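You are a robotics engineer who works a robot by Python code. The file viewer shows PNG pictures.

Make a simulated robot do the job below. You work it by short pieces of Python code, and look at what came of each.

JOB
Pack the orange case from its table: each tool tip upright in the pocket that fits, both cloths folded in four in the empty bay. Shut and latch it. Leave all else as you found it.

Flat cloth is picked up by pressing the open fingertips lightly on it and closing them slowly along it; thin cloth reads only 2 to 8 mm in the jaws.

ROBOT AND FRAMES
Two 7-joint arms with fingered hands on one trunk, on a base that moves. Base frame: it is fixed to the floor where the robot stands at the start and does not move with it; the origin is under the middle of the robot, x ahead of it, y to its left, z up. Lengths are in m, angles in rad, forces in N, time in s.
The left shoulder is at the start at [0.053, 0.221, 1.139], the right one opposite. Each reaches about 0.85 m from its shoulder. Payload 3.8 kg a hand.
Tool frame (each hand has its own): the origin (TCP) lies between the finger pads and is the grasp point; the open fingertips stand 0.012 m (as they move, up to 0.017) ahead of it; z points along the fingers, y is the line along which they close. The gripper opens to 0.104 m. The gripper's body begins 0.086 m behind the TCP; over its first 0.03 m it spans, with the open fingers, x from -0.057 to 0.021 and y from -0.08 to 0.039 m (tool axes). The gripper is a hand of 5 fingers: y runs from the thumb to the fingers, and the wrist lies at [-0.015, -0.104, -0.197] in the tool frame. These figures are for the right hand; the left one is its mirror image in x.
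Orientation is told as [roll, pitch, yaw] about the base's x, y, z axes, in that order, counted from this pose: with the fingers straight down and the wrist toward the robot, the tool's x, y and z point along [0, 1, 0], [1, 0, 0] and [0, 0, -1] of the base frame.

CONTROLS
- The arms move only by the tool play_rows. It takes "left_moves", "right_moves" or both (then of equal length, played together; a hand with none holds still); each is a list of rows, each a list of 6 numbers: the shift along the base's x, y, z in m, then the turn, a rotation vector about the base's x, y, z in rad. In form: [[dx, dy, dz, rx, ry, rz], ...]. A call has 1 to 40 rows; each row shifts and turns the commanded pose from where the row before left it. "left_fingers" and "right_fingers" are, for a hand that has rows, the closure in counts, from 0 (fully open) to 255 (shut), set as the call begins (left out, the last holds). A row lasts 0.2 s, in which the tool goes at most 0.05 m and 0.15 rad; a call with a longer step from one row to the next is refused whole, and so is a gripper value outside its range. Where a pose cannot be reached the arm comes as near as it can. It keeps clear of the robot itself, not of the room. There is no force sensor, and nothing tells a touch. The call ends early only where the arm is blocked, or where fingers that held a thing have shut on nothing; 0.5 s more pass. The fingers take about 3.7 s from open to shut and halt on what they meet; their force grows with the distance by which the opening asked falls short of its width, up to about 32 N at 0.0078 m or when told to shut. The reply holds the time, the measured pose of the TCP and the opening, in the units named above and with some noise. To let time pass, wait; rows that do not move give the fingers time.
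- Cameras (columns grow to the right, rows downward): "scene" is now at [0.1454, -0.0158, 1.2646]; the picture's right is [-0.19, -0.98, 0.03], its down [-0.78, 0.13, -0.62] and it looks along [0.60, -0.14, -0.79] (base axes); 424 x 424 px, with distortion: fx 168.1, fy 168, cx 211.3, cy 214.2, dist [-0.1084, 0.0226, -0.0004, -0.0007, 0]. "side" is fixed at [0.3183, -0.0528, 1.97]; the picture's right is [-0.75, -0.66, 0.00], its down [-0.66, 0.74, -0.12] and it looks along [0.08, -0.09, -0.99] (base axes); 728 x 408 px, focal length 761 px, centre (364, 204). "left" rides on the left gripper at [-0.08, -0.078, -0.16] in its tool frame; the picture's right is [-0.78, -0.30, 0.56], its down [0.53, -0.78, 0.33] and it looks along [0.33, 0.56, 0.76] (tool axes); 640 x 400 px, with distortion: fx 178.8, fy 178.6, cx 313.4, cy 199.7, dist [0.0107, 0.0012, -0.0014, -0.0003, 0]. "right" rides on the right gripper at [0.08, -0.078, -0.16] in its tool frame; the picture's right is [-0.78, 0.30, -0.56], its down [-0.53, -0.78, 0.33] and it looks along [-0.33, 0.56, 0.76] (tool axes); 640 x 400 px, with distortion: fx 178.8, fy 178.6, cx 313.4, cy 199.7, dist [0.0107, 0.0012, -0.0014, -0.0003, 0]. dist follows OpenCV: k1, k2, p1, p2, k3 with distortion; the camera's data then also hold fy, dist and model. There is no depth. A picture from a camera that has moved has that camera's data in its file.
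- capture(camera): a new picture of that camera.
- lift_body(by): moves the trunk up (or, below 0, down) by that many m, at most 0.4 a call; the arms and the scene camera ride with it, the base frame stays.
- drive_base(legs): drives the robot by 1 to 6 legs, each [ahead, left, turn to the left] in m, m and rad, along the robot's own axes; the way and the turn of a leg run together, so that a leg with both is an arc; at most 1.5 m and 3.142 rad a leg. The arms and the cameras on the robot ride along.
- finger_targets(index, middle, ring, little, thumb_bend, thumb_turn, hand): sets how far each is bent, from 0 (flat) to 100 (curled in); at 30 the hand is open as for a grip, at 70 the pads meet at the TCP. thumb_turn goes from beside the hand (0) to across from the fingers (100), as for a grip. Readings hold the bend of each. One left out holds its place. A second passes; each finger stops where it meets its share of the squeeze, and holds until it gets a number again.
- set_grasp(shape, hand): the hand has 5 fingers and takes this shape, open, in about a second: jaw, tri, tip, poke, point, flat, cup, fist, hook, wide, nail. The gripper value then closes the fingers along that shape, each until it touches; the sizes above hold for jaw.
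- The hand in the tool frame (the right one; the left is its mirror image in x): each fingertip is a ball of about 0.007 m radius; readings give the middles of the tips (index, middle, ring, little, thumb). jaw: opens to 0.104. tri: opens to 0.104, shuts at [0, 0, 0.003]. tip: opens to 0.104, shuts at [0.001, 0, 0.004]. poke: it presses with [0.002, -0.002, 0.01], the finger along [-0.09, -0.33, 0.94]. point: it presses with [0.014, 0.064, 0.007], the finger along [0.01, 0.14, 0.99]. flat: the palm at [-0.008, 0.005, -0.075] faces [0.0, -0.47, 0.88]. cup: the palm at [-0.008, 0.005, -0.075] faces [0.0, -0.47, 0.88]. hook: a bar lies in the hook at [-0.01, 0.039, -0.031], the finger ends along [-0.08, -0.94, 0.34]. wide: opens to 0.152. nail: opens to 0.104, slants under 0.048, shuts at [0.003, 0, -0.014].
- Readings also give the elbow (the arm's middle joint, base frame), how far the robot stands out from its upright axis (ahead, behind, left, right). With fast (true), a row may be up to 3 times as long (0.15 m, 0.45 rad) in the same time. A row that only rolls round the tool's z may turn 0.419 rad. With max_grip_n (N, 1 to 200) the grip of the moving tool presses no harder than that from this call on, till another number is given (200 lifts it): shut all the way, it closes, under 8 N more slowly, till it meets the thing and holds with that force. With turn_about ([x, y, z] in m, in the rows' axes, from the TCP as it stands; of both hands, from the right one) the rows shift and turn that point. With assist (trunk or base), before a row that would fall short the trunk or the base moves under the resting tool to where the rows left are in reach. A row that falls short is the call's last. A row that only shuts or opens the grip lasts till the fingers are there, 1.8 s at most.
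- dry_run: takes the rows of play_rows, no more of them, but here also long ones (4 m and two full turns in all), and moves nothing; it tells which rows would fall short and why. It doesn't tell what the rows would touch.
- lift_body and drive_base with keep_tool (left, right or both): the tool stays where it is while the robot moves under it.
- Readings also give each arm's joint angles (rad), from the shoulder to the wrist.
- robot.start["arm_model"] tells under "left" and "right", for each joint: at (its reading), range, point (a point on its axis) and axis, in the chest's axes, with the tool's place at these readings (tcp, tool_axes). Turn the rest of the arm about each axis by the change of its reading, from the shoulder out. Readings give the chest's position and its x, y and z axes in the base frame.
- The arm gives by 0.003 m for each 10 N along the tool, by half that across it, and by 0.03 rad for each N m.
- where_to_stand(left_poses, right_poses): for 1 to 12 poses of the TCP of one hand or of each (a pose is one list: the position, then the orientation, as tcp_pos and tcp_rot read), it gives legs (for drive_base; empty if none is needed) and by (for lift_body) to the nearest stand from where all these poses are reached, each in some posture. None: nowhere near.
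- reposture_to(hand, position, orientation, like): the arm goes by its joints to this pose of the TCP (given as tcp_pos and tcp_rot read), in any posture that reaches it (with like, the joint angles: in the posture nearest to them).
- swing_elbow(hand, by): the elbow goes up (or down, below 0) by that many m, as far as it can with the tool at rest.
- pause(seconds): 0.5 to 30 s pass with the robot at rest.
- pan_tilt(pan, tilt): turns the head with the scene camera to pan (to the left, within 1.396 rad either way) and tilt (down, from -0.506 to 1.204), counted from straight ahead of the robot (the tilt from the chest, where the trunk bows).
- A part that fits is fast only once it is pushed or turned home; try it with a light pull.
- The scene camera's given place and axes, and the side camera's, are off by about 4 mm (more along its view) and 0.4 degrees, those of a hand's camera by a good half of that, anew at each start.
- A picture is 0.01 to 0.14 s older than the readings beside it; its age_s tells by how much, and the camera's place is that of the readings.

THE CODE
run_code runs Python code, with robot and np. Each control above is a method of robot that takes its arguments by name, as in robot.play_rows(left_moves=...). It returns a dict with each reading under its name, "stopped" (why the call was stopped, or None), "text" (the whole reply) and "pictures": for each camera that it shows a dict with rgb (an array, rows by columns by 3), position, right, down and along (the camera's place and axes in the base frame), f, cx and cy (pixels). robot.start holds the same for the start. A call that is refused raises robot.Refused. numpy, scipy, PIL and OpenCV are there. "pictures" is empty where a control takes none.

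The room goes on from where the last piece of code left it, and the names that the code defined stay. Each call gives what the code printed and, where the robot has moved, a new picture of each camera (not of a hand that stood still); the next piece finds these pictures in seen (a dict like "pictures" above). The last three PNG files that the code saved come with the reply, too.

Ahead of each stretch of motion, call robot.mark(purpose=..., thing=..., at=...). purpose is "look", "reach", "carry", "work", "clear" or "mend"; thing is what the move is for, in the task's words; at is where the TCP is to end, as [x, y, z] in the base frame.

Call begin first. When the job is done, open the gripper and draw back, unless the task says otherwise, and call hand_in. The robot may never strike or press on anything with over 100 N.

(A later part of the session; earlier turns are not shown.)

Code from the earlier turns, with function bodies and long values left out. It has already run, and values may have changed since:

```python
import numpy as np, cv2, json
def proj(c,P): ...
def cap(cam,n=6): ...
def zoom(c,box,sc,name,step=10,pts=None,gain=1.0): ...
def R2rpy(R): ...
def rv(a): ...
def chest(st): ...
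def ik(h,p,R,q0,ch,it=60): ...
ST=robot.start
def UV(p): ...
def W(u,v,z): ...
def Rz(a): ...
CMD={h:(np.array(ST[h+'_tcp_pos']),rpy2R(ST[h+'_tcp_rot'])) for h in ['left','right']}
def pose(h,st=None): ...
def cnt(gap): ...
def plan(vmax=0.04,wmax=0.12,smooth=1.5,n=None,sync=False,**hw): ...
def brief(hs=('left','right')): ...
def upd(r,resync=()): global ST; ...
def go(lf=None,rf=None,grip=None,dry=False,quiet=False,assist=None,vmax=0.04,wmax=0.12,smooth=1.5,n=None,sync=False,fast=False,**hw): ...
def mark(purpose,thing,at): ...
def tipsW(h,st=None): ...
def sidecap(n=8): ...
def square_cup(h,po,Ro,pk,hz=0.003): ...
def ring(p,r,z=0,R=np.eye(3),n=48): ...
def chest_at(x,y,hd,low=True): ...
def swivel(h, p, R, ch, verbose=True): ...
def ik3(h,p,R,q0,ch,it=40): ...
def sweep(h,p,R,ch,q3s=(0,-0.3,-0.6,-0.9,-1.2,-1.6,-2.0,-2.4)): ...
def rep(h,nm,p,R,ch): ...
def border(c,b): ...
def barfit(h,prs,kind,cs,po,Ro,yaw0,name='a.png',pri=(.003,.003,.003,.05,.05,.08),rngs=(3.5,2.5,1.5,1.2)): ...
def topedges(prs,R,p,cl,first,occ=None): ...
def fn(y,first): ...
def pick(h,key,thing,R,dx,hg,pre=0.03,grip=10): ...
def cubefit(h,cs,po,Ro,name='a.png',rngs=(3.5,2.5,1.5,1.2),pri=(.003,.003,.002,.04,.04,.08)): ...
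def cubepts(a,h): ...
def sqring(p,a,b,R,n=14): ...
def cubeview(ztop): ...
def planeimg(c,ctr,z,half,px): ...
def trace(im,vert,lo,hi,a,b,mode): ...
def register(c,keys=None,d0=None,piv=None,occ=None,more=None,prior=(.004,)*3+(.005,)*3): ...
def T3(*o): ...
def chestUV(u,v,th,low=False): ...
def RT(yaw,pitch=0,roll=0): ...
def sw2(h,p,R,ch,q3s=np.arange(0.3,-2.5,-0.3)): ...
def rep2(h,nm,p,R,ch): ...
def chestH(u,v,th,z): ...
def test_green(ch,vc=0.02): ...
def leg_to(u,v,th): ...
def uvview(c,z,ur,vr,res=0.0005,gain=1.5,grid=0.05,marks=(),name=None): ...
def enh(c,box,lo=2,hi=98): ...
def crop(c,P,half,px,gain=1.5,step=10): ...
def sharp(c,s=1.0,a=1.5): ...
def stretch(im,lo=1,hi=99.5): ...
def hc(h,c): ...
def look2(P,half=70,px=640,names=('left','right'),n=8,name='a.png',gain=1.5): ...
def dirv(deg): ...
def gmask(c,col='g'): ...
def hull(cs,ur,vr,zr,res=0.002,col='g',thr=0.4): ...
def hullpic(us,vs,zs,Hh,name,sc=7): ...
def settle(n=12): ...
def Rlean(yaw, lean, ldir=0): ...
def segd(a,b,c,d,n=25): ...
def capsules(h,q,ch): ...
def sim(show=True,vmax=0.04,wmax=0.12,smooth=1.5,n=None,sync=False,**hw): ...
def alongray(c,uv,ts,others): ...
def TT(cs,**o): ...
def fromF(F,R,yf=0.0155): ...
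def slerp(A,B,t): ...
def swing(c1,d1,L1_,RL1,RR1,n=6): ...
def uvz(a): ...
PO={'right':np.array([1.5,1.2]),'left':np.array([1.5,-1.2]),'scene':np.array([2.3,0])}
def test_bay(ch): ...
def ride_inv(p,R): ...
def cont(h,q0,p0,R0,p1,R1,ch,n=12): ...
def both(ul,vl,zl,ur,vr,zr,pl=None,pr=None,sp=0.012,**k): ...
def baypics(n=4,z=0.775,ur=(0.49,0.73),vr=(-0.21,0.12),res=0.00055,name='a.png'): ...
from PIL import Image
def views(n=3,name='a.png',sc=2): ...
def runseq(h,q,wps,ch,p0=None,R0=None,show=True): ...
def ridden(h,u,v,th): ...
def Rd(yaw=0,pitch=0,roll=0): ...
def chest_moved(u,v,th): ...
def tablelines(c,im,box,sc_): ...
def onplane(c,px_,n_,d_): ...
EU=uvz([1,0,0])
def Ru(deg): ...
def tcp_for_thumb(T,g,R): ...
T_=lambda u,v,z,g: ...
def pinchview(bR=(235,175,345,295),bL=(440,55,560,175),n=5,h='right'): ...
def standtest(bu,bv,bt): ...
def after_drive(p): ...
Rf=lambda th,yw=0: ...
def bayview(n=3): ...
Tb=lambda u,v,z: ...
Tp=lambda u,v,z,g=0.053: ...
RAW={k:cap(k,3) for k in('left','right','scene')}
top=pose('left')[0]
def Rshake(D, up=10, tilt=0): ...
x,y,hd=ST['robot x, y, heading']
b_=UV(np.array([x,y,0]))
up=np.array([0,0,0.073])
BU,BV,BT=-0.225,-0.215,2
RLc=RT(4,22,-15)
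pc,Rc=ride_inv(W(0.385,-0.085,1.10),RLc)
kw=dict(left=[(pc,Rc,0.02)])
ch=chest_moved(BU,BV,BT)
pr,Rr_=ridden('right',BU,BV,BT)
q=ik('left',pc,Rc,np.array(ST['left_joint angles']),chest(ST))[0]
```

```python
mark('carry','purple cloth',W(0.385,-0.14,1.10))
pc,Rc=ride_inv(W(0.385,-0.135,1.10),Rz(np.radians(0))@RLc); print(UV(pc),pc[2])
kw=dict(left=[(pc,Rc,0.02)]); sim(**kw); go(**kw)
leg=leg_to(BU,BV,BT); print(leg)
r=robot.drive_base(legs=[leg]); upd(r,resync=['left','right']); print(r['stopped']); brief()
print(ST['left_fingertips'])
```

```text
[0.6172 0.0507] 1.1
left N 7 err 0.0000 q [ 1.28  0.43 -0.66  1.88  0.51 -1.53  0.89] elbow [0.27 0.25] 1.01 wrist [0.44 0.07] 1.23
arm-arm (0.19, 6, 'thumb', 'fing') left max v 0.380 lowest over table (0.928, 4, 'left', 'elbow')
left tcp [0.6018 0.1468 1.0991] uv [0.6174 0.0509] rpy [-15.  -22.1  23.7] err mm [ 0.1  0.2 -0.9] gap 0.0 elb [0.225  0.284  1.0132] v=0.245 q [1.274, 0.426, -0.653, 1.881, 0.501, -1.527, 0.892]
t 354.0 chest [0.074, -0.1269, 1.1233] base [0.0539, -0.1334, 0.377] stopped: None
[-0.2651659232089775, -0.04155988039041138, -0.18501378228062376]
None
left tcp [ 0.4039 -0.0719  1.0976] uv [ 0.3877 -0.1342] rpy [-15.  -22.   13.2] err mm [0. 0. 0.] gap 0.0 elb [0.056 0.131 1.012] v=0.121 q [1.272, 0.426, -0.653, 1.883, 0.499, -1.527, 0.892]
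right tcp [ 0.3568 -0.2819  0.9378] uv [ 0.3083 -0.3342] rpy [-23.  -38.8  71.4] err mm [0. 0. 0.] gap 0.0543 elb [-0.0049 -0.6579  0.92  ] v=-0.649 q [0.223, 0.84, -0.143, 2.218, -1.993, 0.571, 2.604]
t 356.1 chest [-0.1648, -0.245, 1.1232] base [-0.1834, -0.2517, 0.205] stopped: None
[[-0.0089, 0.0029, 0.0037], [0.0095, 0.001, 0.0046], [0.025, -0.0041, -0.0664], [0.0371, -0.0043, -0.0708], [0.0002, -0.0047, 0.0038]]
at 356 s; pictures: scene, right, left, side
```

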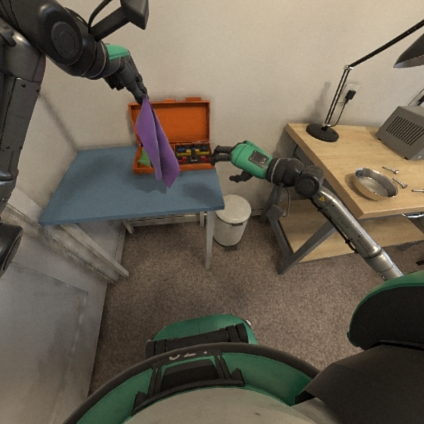

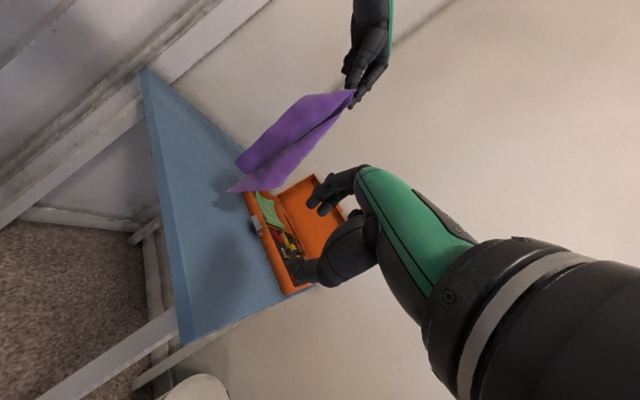

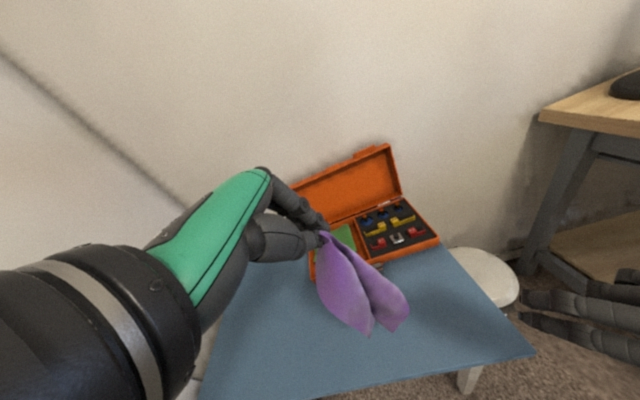

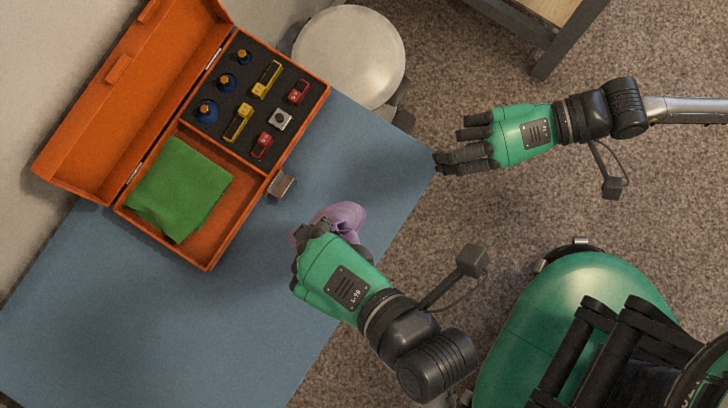

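```python
RLc=RT(6,22,-15)
kw=dict(left=[(W(0.325,-0.135,1.075),RLc,0.03),(W(0.302,-0.135,1.02),RLc,0.025),(W(0.305,-0.135,0.952),RLc,0.025),(W(0.375,-0.132,0.945),RLc,0.022),(W(0.45,-0.125,0.90),RLc,0.022),(W(0.468,-0.12,0.835),RT(6,20,-12),0.02)],
        right=[(W(0.275,-0.33,0.86),RT(45,55,-12),0.012),(W(0.235,-0.30,0.76),RT(30,66,0),0.012)])
out=sim(**kw)
mark('carry','purple cloth',W(0.468,-0.12,0.835))
go(rf=cnt(0.045),**kw)
RAW=views(3,'a.png')
def edgeview(R_,b1=(280,150,440,310),b2=(130,160,220,250)):
    ims=[tablelines(R_['side'],zoom(sharp(R_['side']),b1,720/(b1[3]-b1[1]),'c.png',gain=1.5),b1,720/(b1[3]-b1[1])), zoom(sharp(R_['scene']),b2,720/(b2[3]-b2[1]),'c.png',gain=1.5)]
    Image.fromarray(np.hstack([i_[:719] for i_ in ims])).save('c.png')
edgeview(RAW)
```

```text
left N 20 err 0.0000 q [ 0.97  0.41 -0.86  1.48  0.19 -0.94  0.99] elbow [0.04 0.11] 0.93 wrist [ 0.3  -0.08] 0.98
right N 20 err 0.0000 q [ 0.02  0.79 -0.75  1.84 -2.21 -0.69  2.7 ] elbow [-0.16 -0.63] 0.9 wrist [ 0.05 -0.42] 0.74
arm-arm (0.171, 7, 'thumb', 'fing') left max v 0.246 lowest over table (0.865, 19, 'left', 'palm')
left tcp [ 0.4791 -0.0458  0.8363] uv [ 0.466  -0.1202] rpy [-12.1 -20.4  15. ] err mm [-1.9 -0.5  1.3] gap 0.0 elb [0.0139 0.1111 0.9319] v=0.108 q [0.951, 0.398, -0.841, 1.482, 0.178, -0.941, 0.972]
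right tcp [ 0.2783 -0.2601  0.7618] uv [ 0.2342 -0.3004] rpy [ -0.2 -66.2  39.3] err mm [-0.7 -0.6  1.8] gap 0.0447 elb [-0.058  -0.648   0.8978] v=-0.631 q [0.024, 0.798, -0.754, 1.841, -2.208, -0.695, 2.697]
t 361.1 chest [-0.1667, -0.2457, 1.1236] base [-0.1833, -0.2517, 0.205] stopped: None
at 361 s; pictures: scene, right, left, side, a.png, c.png
```

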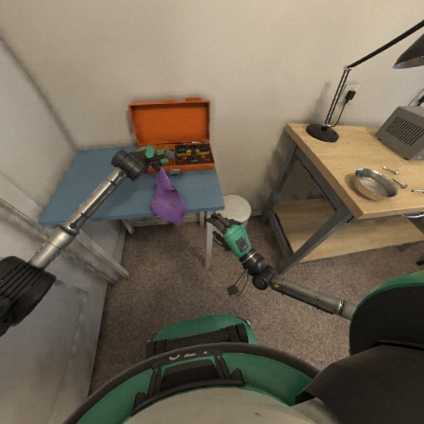

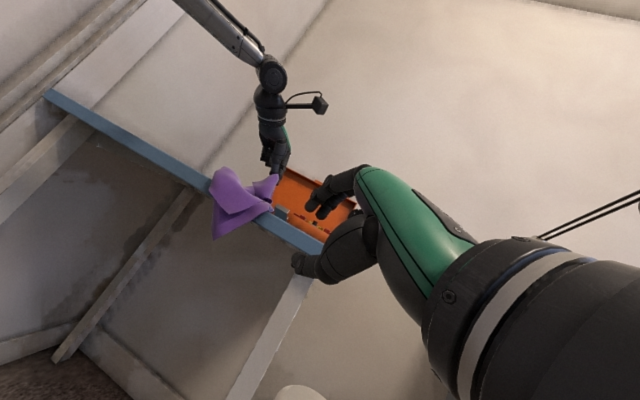

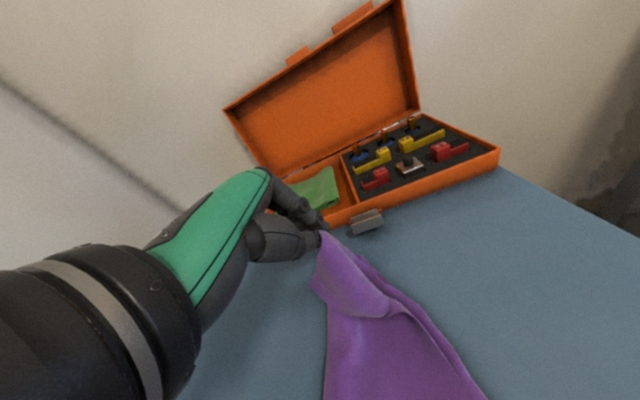

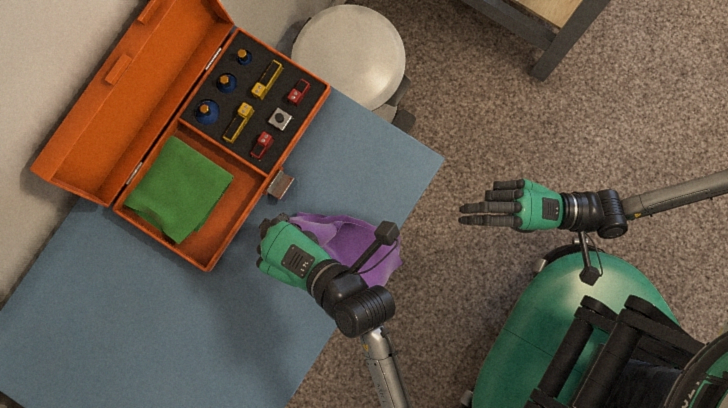

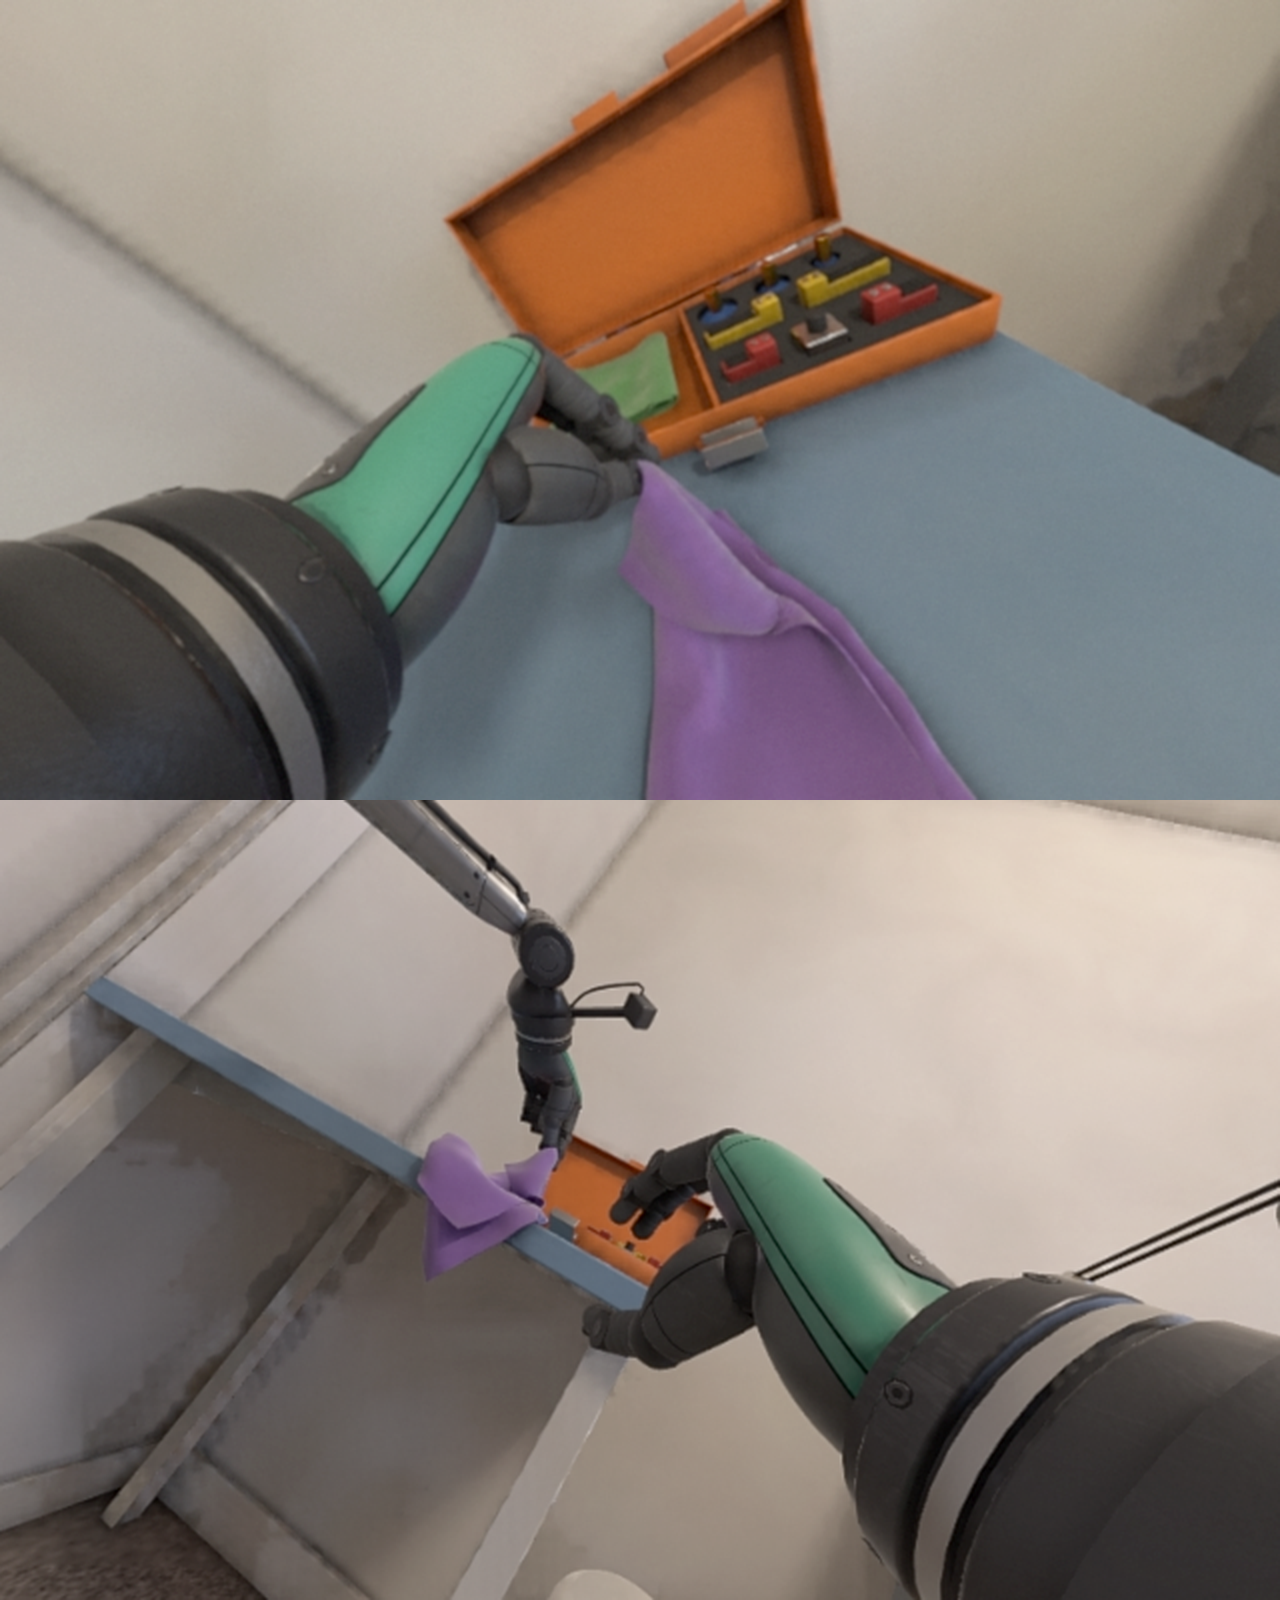

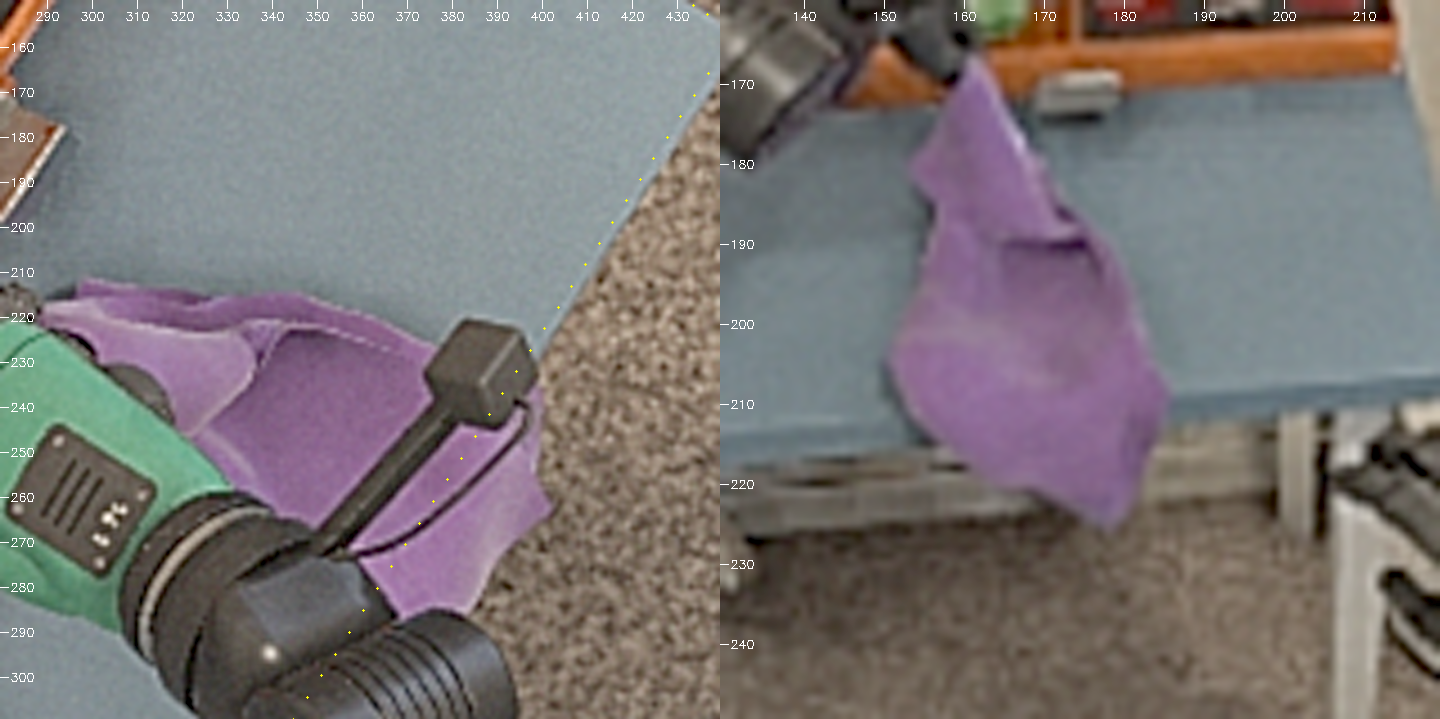

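```python
RAW={k:cap(k,6) for k in('left','right','scene')}; RAW['side']=sidecap(6)
zoom(sharp(RAW['right']),(195,150,295,250),11,'a.png',gain=1.7)
for nm,o in [('Y',dict(right=(230,215),side=(402,262),scene=(179,224))),('X',dict(right=(213,240),scene=(177,225)))]:
    p=TT(RAW,**o); print(nm,UV(p).round(3),p[2].round(3))
```

```text
[ 0.285  -0.1819] 0.725 [3.3, 2.3, 1.1]
Y [ 0.285 -0.182] 0.725
[ 0.306  -0.1731] 0.682 [1.0, 0.3]
X [ 0.306 -0.173] 0.682
at 361 s; pictures: a.png
```

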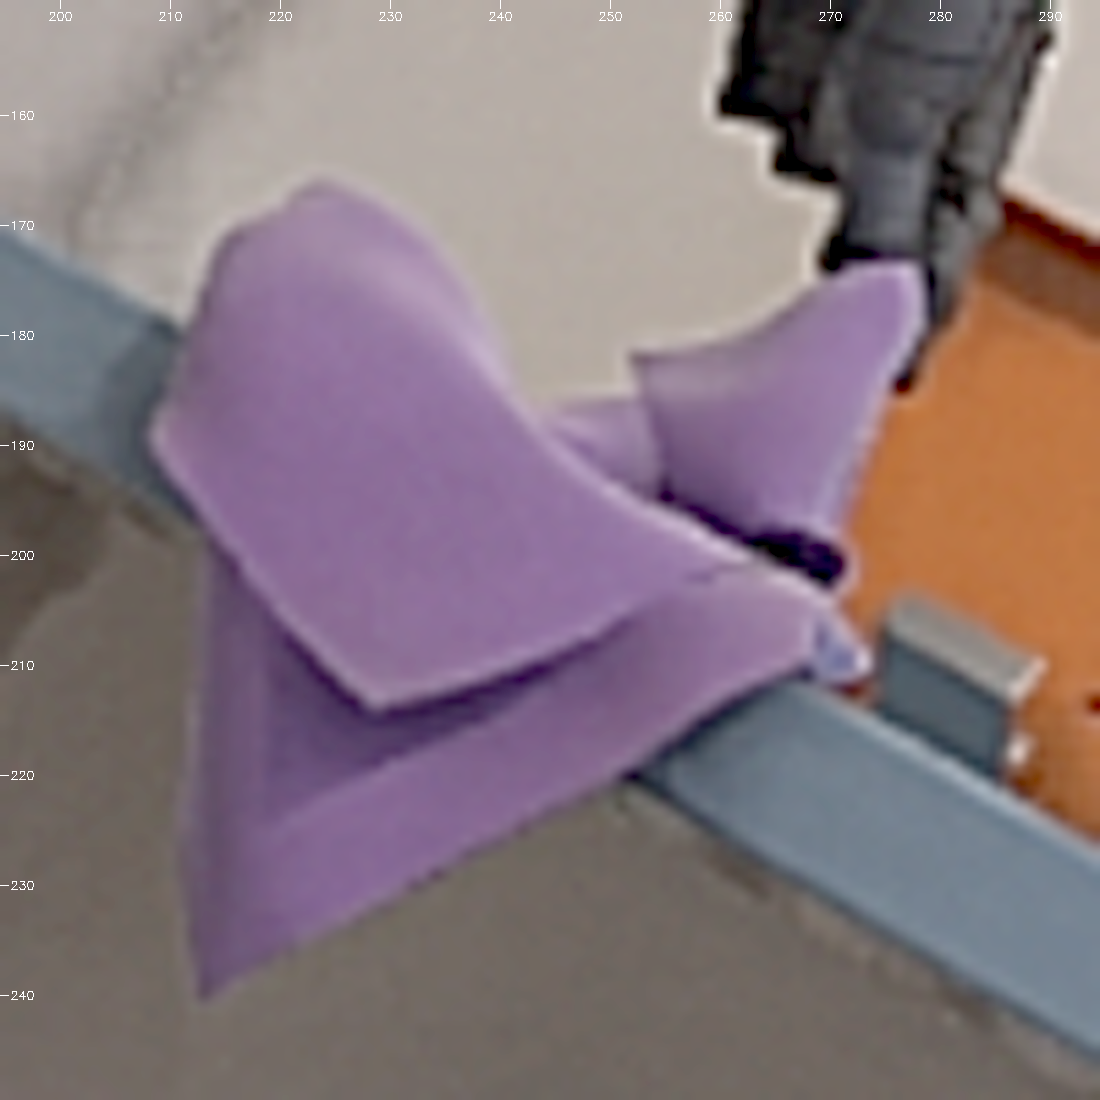

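```python
RY=RT(42,74,0)
TY=lambda u,v,z,g=0.045: tcp_for_thumb(W(u,v,z),g,RY)
mark('reach','purple cloth',W(0.30,-0.167,0.765))
kw=dict(right=[(TY(0.266,-0.203,0.706),RY,0.025)]); sim(**kw); go(**kw)
RAW={k:cap(k,6) for k in('right','scene')}; RAW['side']=sidecap(6)
tp=tipsW('right')
ims=[zoom(sharp(RAW['right']),(225,165,345,285),7,'a.png',gain=1.7,pts=proj(RAW['right'],tp[[0,1,4]])), zoom(sharp(RAW['side']),(365,220,445,300),10.5,'a.png',gain=1.7,pts=proj(RAW['side'],tp[[0,1,4]]))]
Image.fromarray(np.hstack([ims[0][:840],ims[1][:840]])).save('a.png')
```

```text
right N 6 err 0.0000 q [ 0.42  0.54 -1.07  1.4  -2.44 -0.86  2.98] elbow [-0.07 -0.56] 0.86 wrist [ 0.12 -0.36] 0.69
arm-arm (0.164, 5, 'cam', 'fing') left max v 0.185 lowest over table (0.866, 0, 'left', 'palm')
right tcp [ 0.2966 -0.1547  0.7375] uv [ 0.2687 -0.1992] rpy [  0.3 -73.9  50.6] err mm [-1.4 -0.1  1.4] gap 0.0447 elb [ 0.0331 -0.5709  0.8739] v=-0.569 q [0.501, 0.583, -1.206, 1.419, -2.293, -0.902, 2.899]
t 362.9 chest [-0.1667, -0.2458, 1.123] base [-0.1833, -0.2518, 0.205] stopped: None
at 363 s; pictures: scene, right, side, a.png
```

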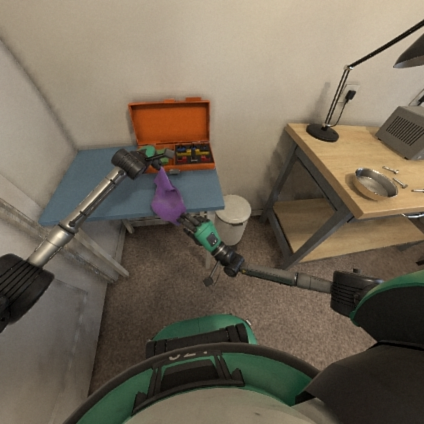

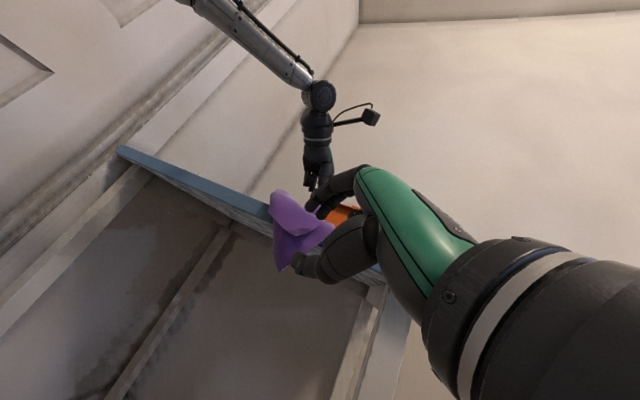

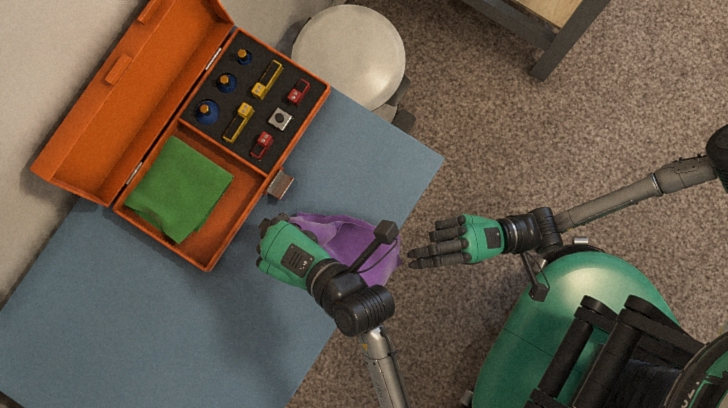

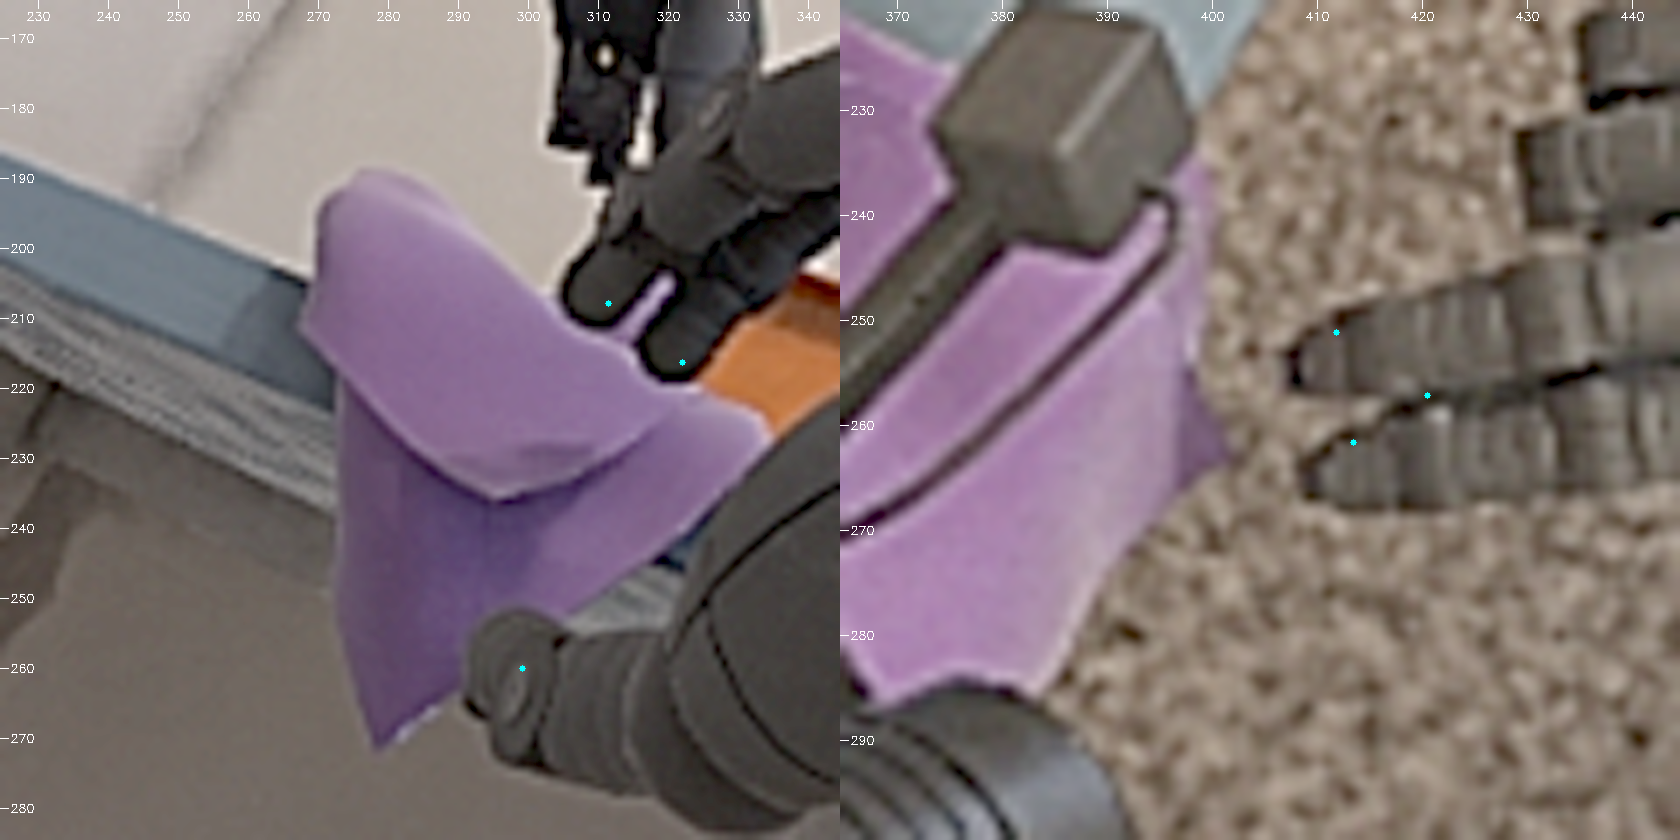

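```python
dside=np.array([-0.5,1.5])*0
for nm,r_,s_ in [('Y',(296,236),(396.5,266)),('X',(278.5,272),(402,263)),('Yedge mid',(283,227),(387,280)),('YW mid',(311,232),(396,252))]:
    p=T3((RAW['right'],np.array(r_)+PO['right']),(RAW['side'],s_)); print(nm,UV(p).round(3),p[2].round(3))
print([np.r_[UV(p_),p_[2]].round(3).tolist() for p_ in tp[[0,1,4]]])
print(UV(RAW['right']['position']),RAW['right']['position'][2])
for r_ in [(296,236),(267.5,210),(321,222)]:
    print(r_,[onplane(RAW['right'],np.array(r_)+PO['right'],EU,u_) for u_ in (0.285,0.295,0.305,0.32)])
```

```text
[ 0.2928 -0.1728] 0.73 [4.5, 3.7]
Y [ 0.293 -0.173] 0.73
[ 0.2858 -0.1806] 0.686 [1.7, 1.2]
X [ 0.286 -0.181] 0.686
[ 0.2952 -0.1474] 0.734 [6.0, 5.4]
Yedge mid [ 0.295 -0.147] 0.734
[ 0.3045 -0.1876] 0.744 [2.1, 1.7]
YW mid [ 0.305 -0.188] 0.744
[[0.272, -0.185, 0.765], [0.283, -0.198, 0.764], [0.265, -0.202, 0.708]]
[ 0.084  -0.2558] 0.7068
(296, 236) [array([ 0.285, -0.182,  0.729]), array([ 0.295, -0.178,  0.731]), array([ 0.305, -0.175,  0.732]), array([ 0.32 , -0.169,  0.733])]
(267.5, 210) [array([ 0.285, -0.131,  0.744]), array([ 0.295, -0.124,  0.746]), array([ 0.305, -0.118,  0.748]), array([ 0.32 , -0.109,  0.751])]
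(321, 222) [array([ 0.285, -0.202,  0.757]), array([ 0.295, -0.199,  0.759]), array([ 0.305, -0.197,  0.761]), array([ 0.32 , -0.193,  0.765])]
at 363 s; pictures: none, as the robot has not moved
```

```python
kw=dict(right=[(TY(0.275,-0.193,0.712,0.065),RY,0.004),(TY(0.302,-0.166,0.713,0.065),RY,0.010),(TY(0.302,-0.166,0.725,0.065),RY,0.006),(TY(0.298,-0.167,0.741,0.065),RY,0.007)])
sim(smooth=1.0,**kw); go(rf=cnt(0.065),smooth=1.0,**kw)
def rview(bR=(225,175,345,295),bS=(365,220,445,300),h='right'):
    R_={k:cap(k,5) for k in(h,'scene')}; R_['side']=sidecap(5); tp=tipsW(h)
    ims=[zoom(sharp(R_[h]),bR,840/(bR[3]-bR[1]),'a.png',gain=1.7,pts=proj(R_[h],tp[[0,1,4]])), zoom(sharp(R_['side']),bS,840/(bS[3]-bS[1]),'a.png',gain=1.7,pts=proj(R_['side'],tp[[0,1,4]]))]
    Image.fromarray(np.hstack([ims[0][:839],ims[1][:839]])).save('a.png'); print([np.r_[UV(p_),p_[2]].round(3).tolist() for p_ in tp[[0,1,4]]]); return R_
RAW=rview((235,190,355,310))
```

```text
right N 15 err 0.0000 q [ 0.57  0.51 -1.16  1.45 -2.24 -0.76  2.85] elbow [-0.04 -0.55] 0.87 wrist [ 0.15 -0.32] 0.73
arm-arm (0.103, 14, 'wrist', 'fing') left max v 0.188 lowest over table (0.867, 0, 'left', 'palm')
right tcp [ 0.3248 -0.1114  0.7823] uv [ 0.3034 -0.1608] rpy [  0.6 -73.9  50.3] err mm [-0.9  0.5  1.5] gap 0.0653 elb [ 0.0507 -0.551   0.8739] v=-0.552 q [0.574, 0.518, -1.166, 1.468, -2.22, -0.756, 2.831]
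t 366.1 chest [-0.1666, -0.2458, 1.123] base [-0.1833, -0.2517, 0.205] stopped: None
[[0.309, -0.144, 0.818], [0.321, -0.158, 0.82], [0.297, -0.166, 0.743]]
at 366 s; pictures: scene, right, side, a.png
```

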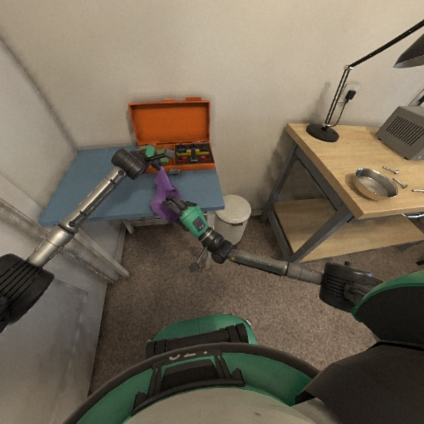

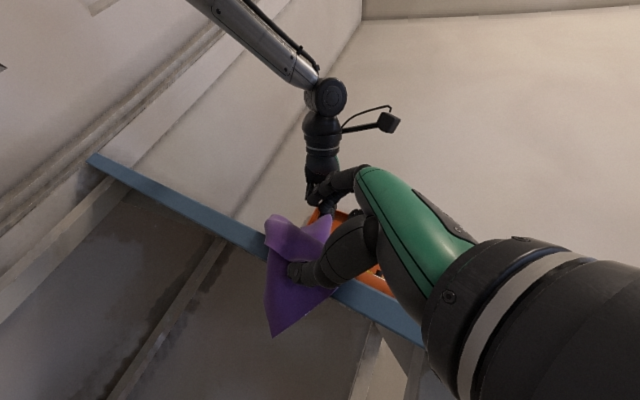

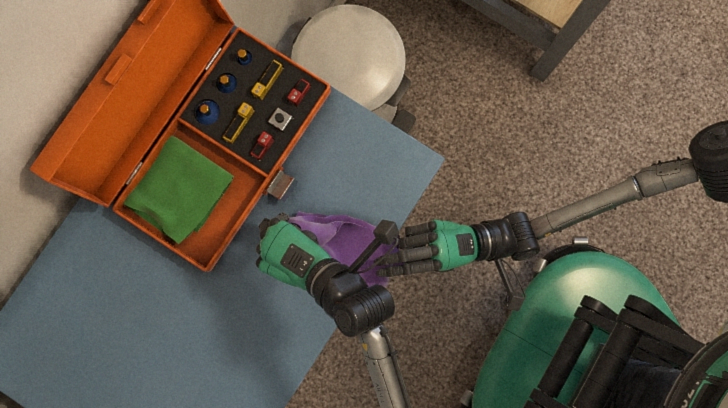

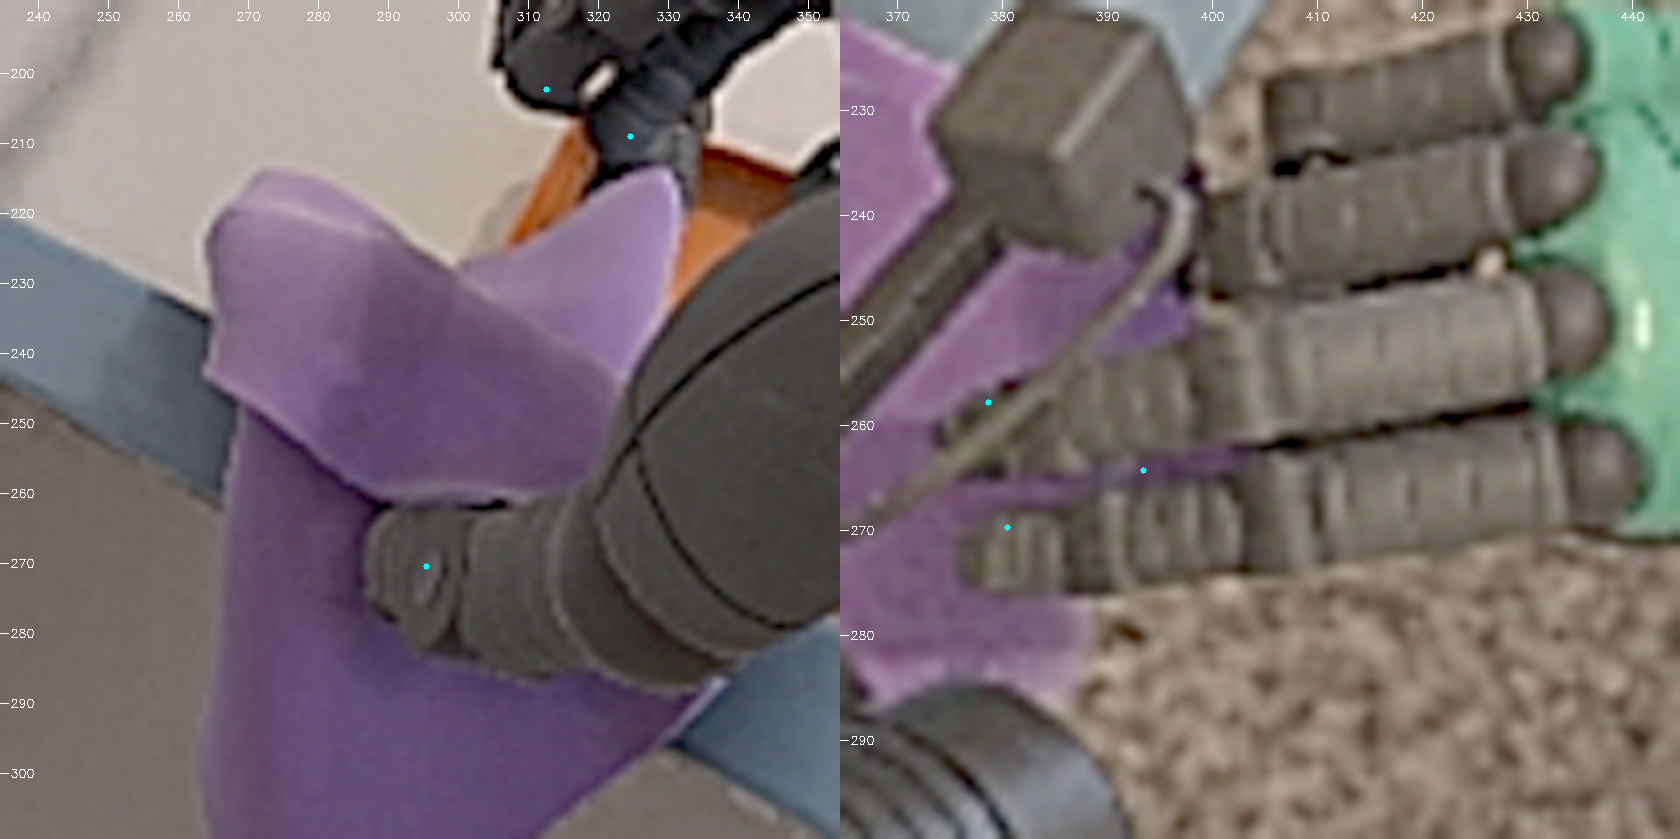

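```python
import inspect
print(brief())
```

```text
left tcp [ 0.4794 -0.0457  0.8365] uv [ 0.4663 -0.1201] rpy [-12. -20.  15.] err mm [-1.6 -0.4  1.5] gap 0.0 elb [0.016  0.1131 0.9351] v=0.109 q [0.969, 0.407, -0.86, 1.48, 0.194, -0.948, 0.984]
right tcp [ 0.3248 -0.1114  0.7823] uv [ 0.3034 -0.1608] rpy [  0.6 -73.9  50.3] err mm [-0.9  0.5  1.5] gap 0.0653 elb [ 0.0507 -0.551   0.8739] v=-0.552 q [0.574, 0.518, -1.166, 1.468, -2.22, -0.756, 2.831]
t 366.1 chest [-0.1666, -0.2458, 1.123] base [-0.1833, -0.2517, 0.205] stopped: None
None
at 366 s; pictures: none, as the robot has not moved
```

```python
RAW=views(5,'c.png')
_=rview()
zoom(sharp(RAW['scene']),(130,130,330,330),5,'b.png',gain=1.5)
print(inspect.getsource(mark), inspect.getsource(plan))
```

```text
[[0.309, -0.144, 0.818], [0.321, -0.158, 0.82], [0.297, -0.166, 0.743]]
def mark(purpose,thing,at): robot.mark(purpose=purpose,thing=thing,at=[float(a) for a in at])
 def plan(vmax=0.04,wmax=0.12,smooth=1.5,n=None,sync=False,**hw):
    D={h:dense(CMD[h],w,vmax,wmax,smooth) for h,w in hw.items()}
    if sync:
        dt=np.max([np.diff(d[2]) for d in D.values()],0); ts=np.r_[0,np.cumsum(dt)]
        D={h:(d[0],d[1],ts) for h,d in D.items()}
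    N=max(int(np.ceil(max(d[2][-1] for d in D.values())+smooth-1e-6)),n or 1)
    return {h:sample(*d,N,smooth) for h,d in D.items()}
at 366 s; pictures: c.png, a.png, b.png
```

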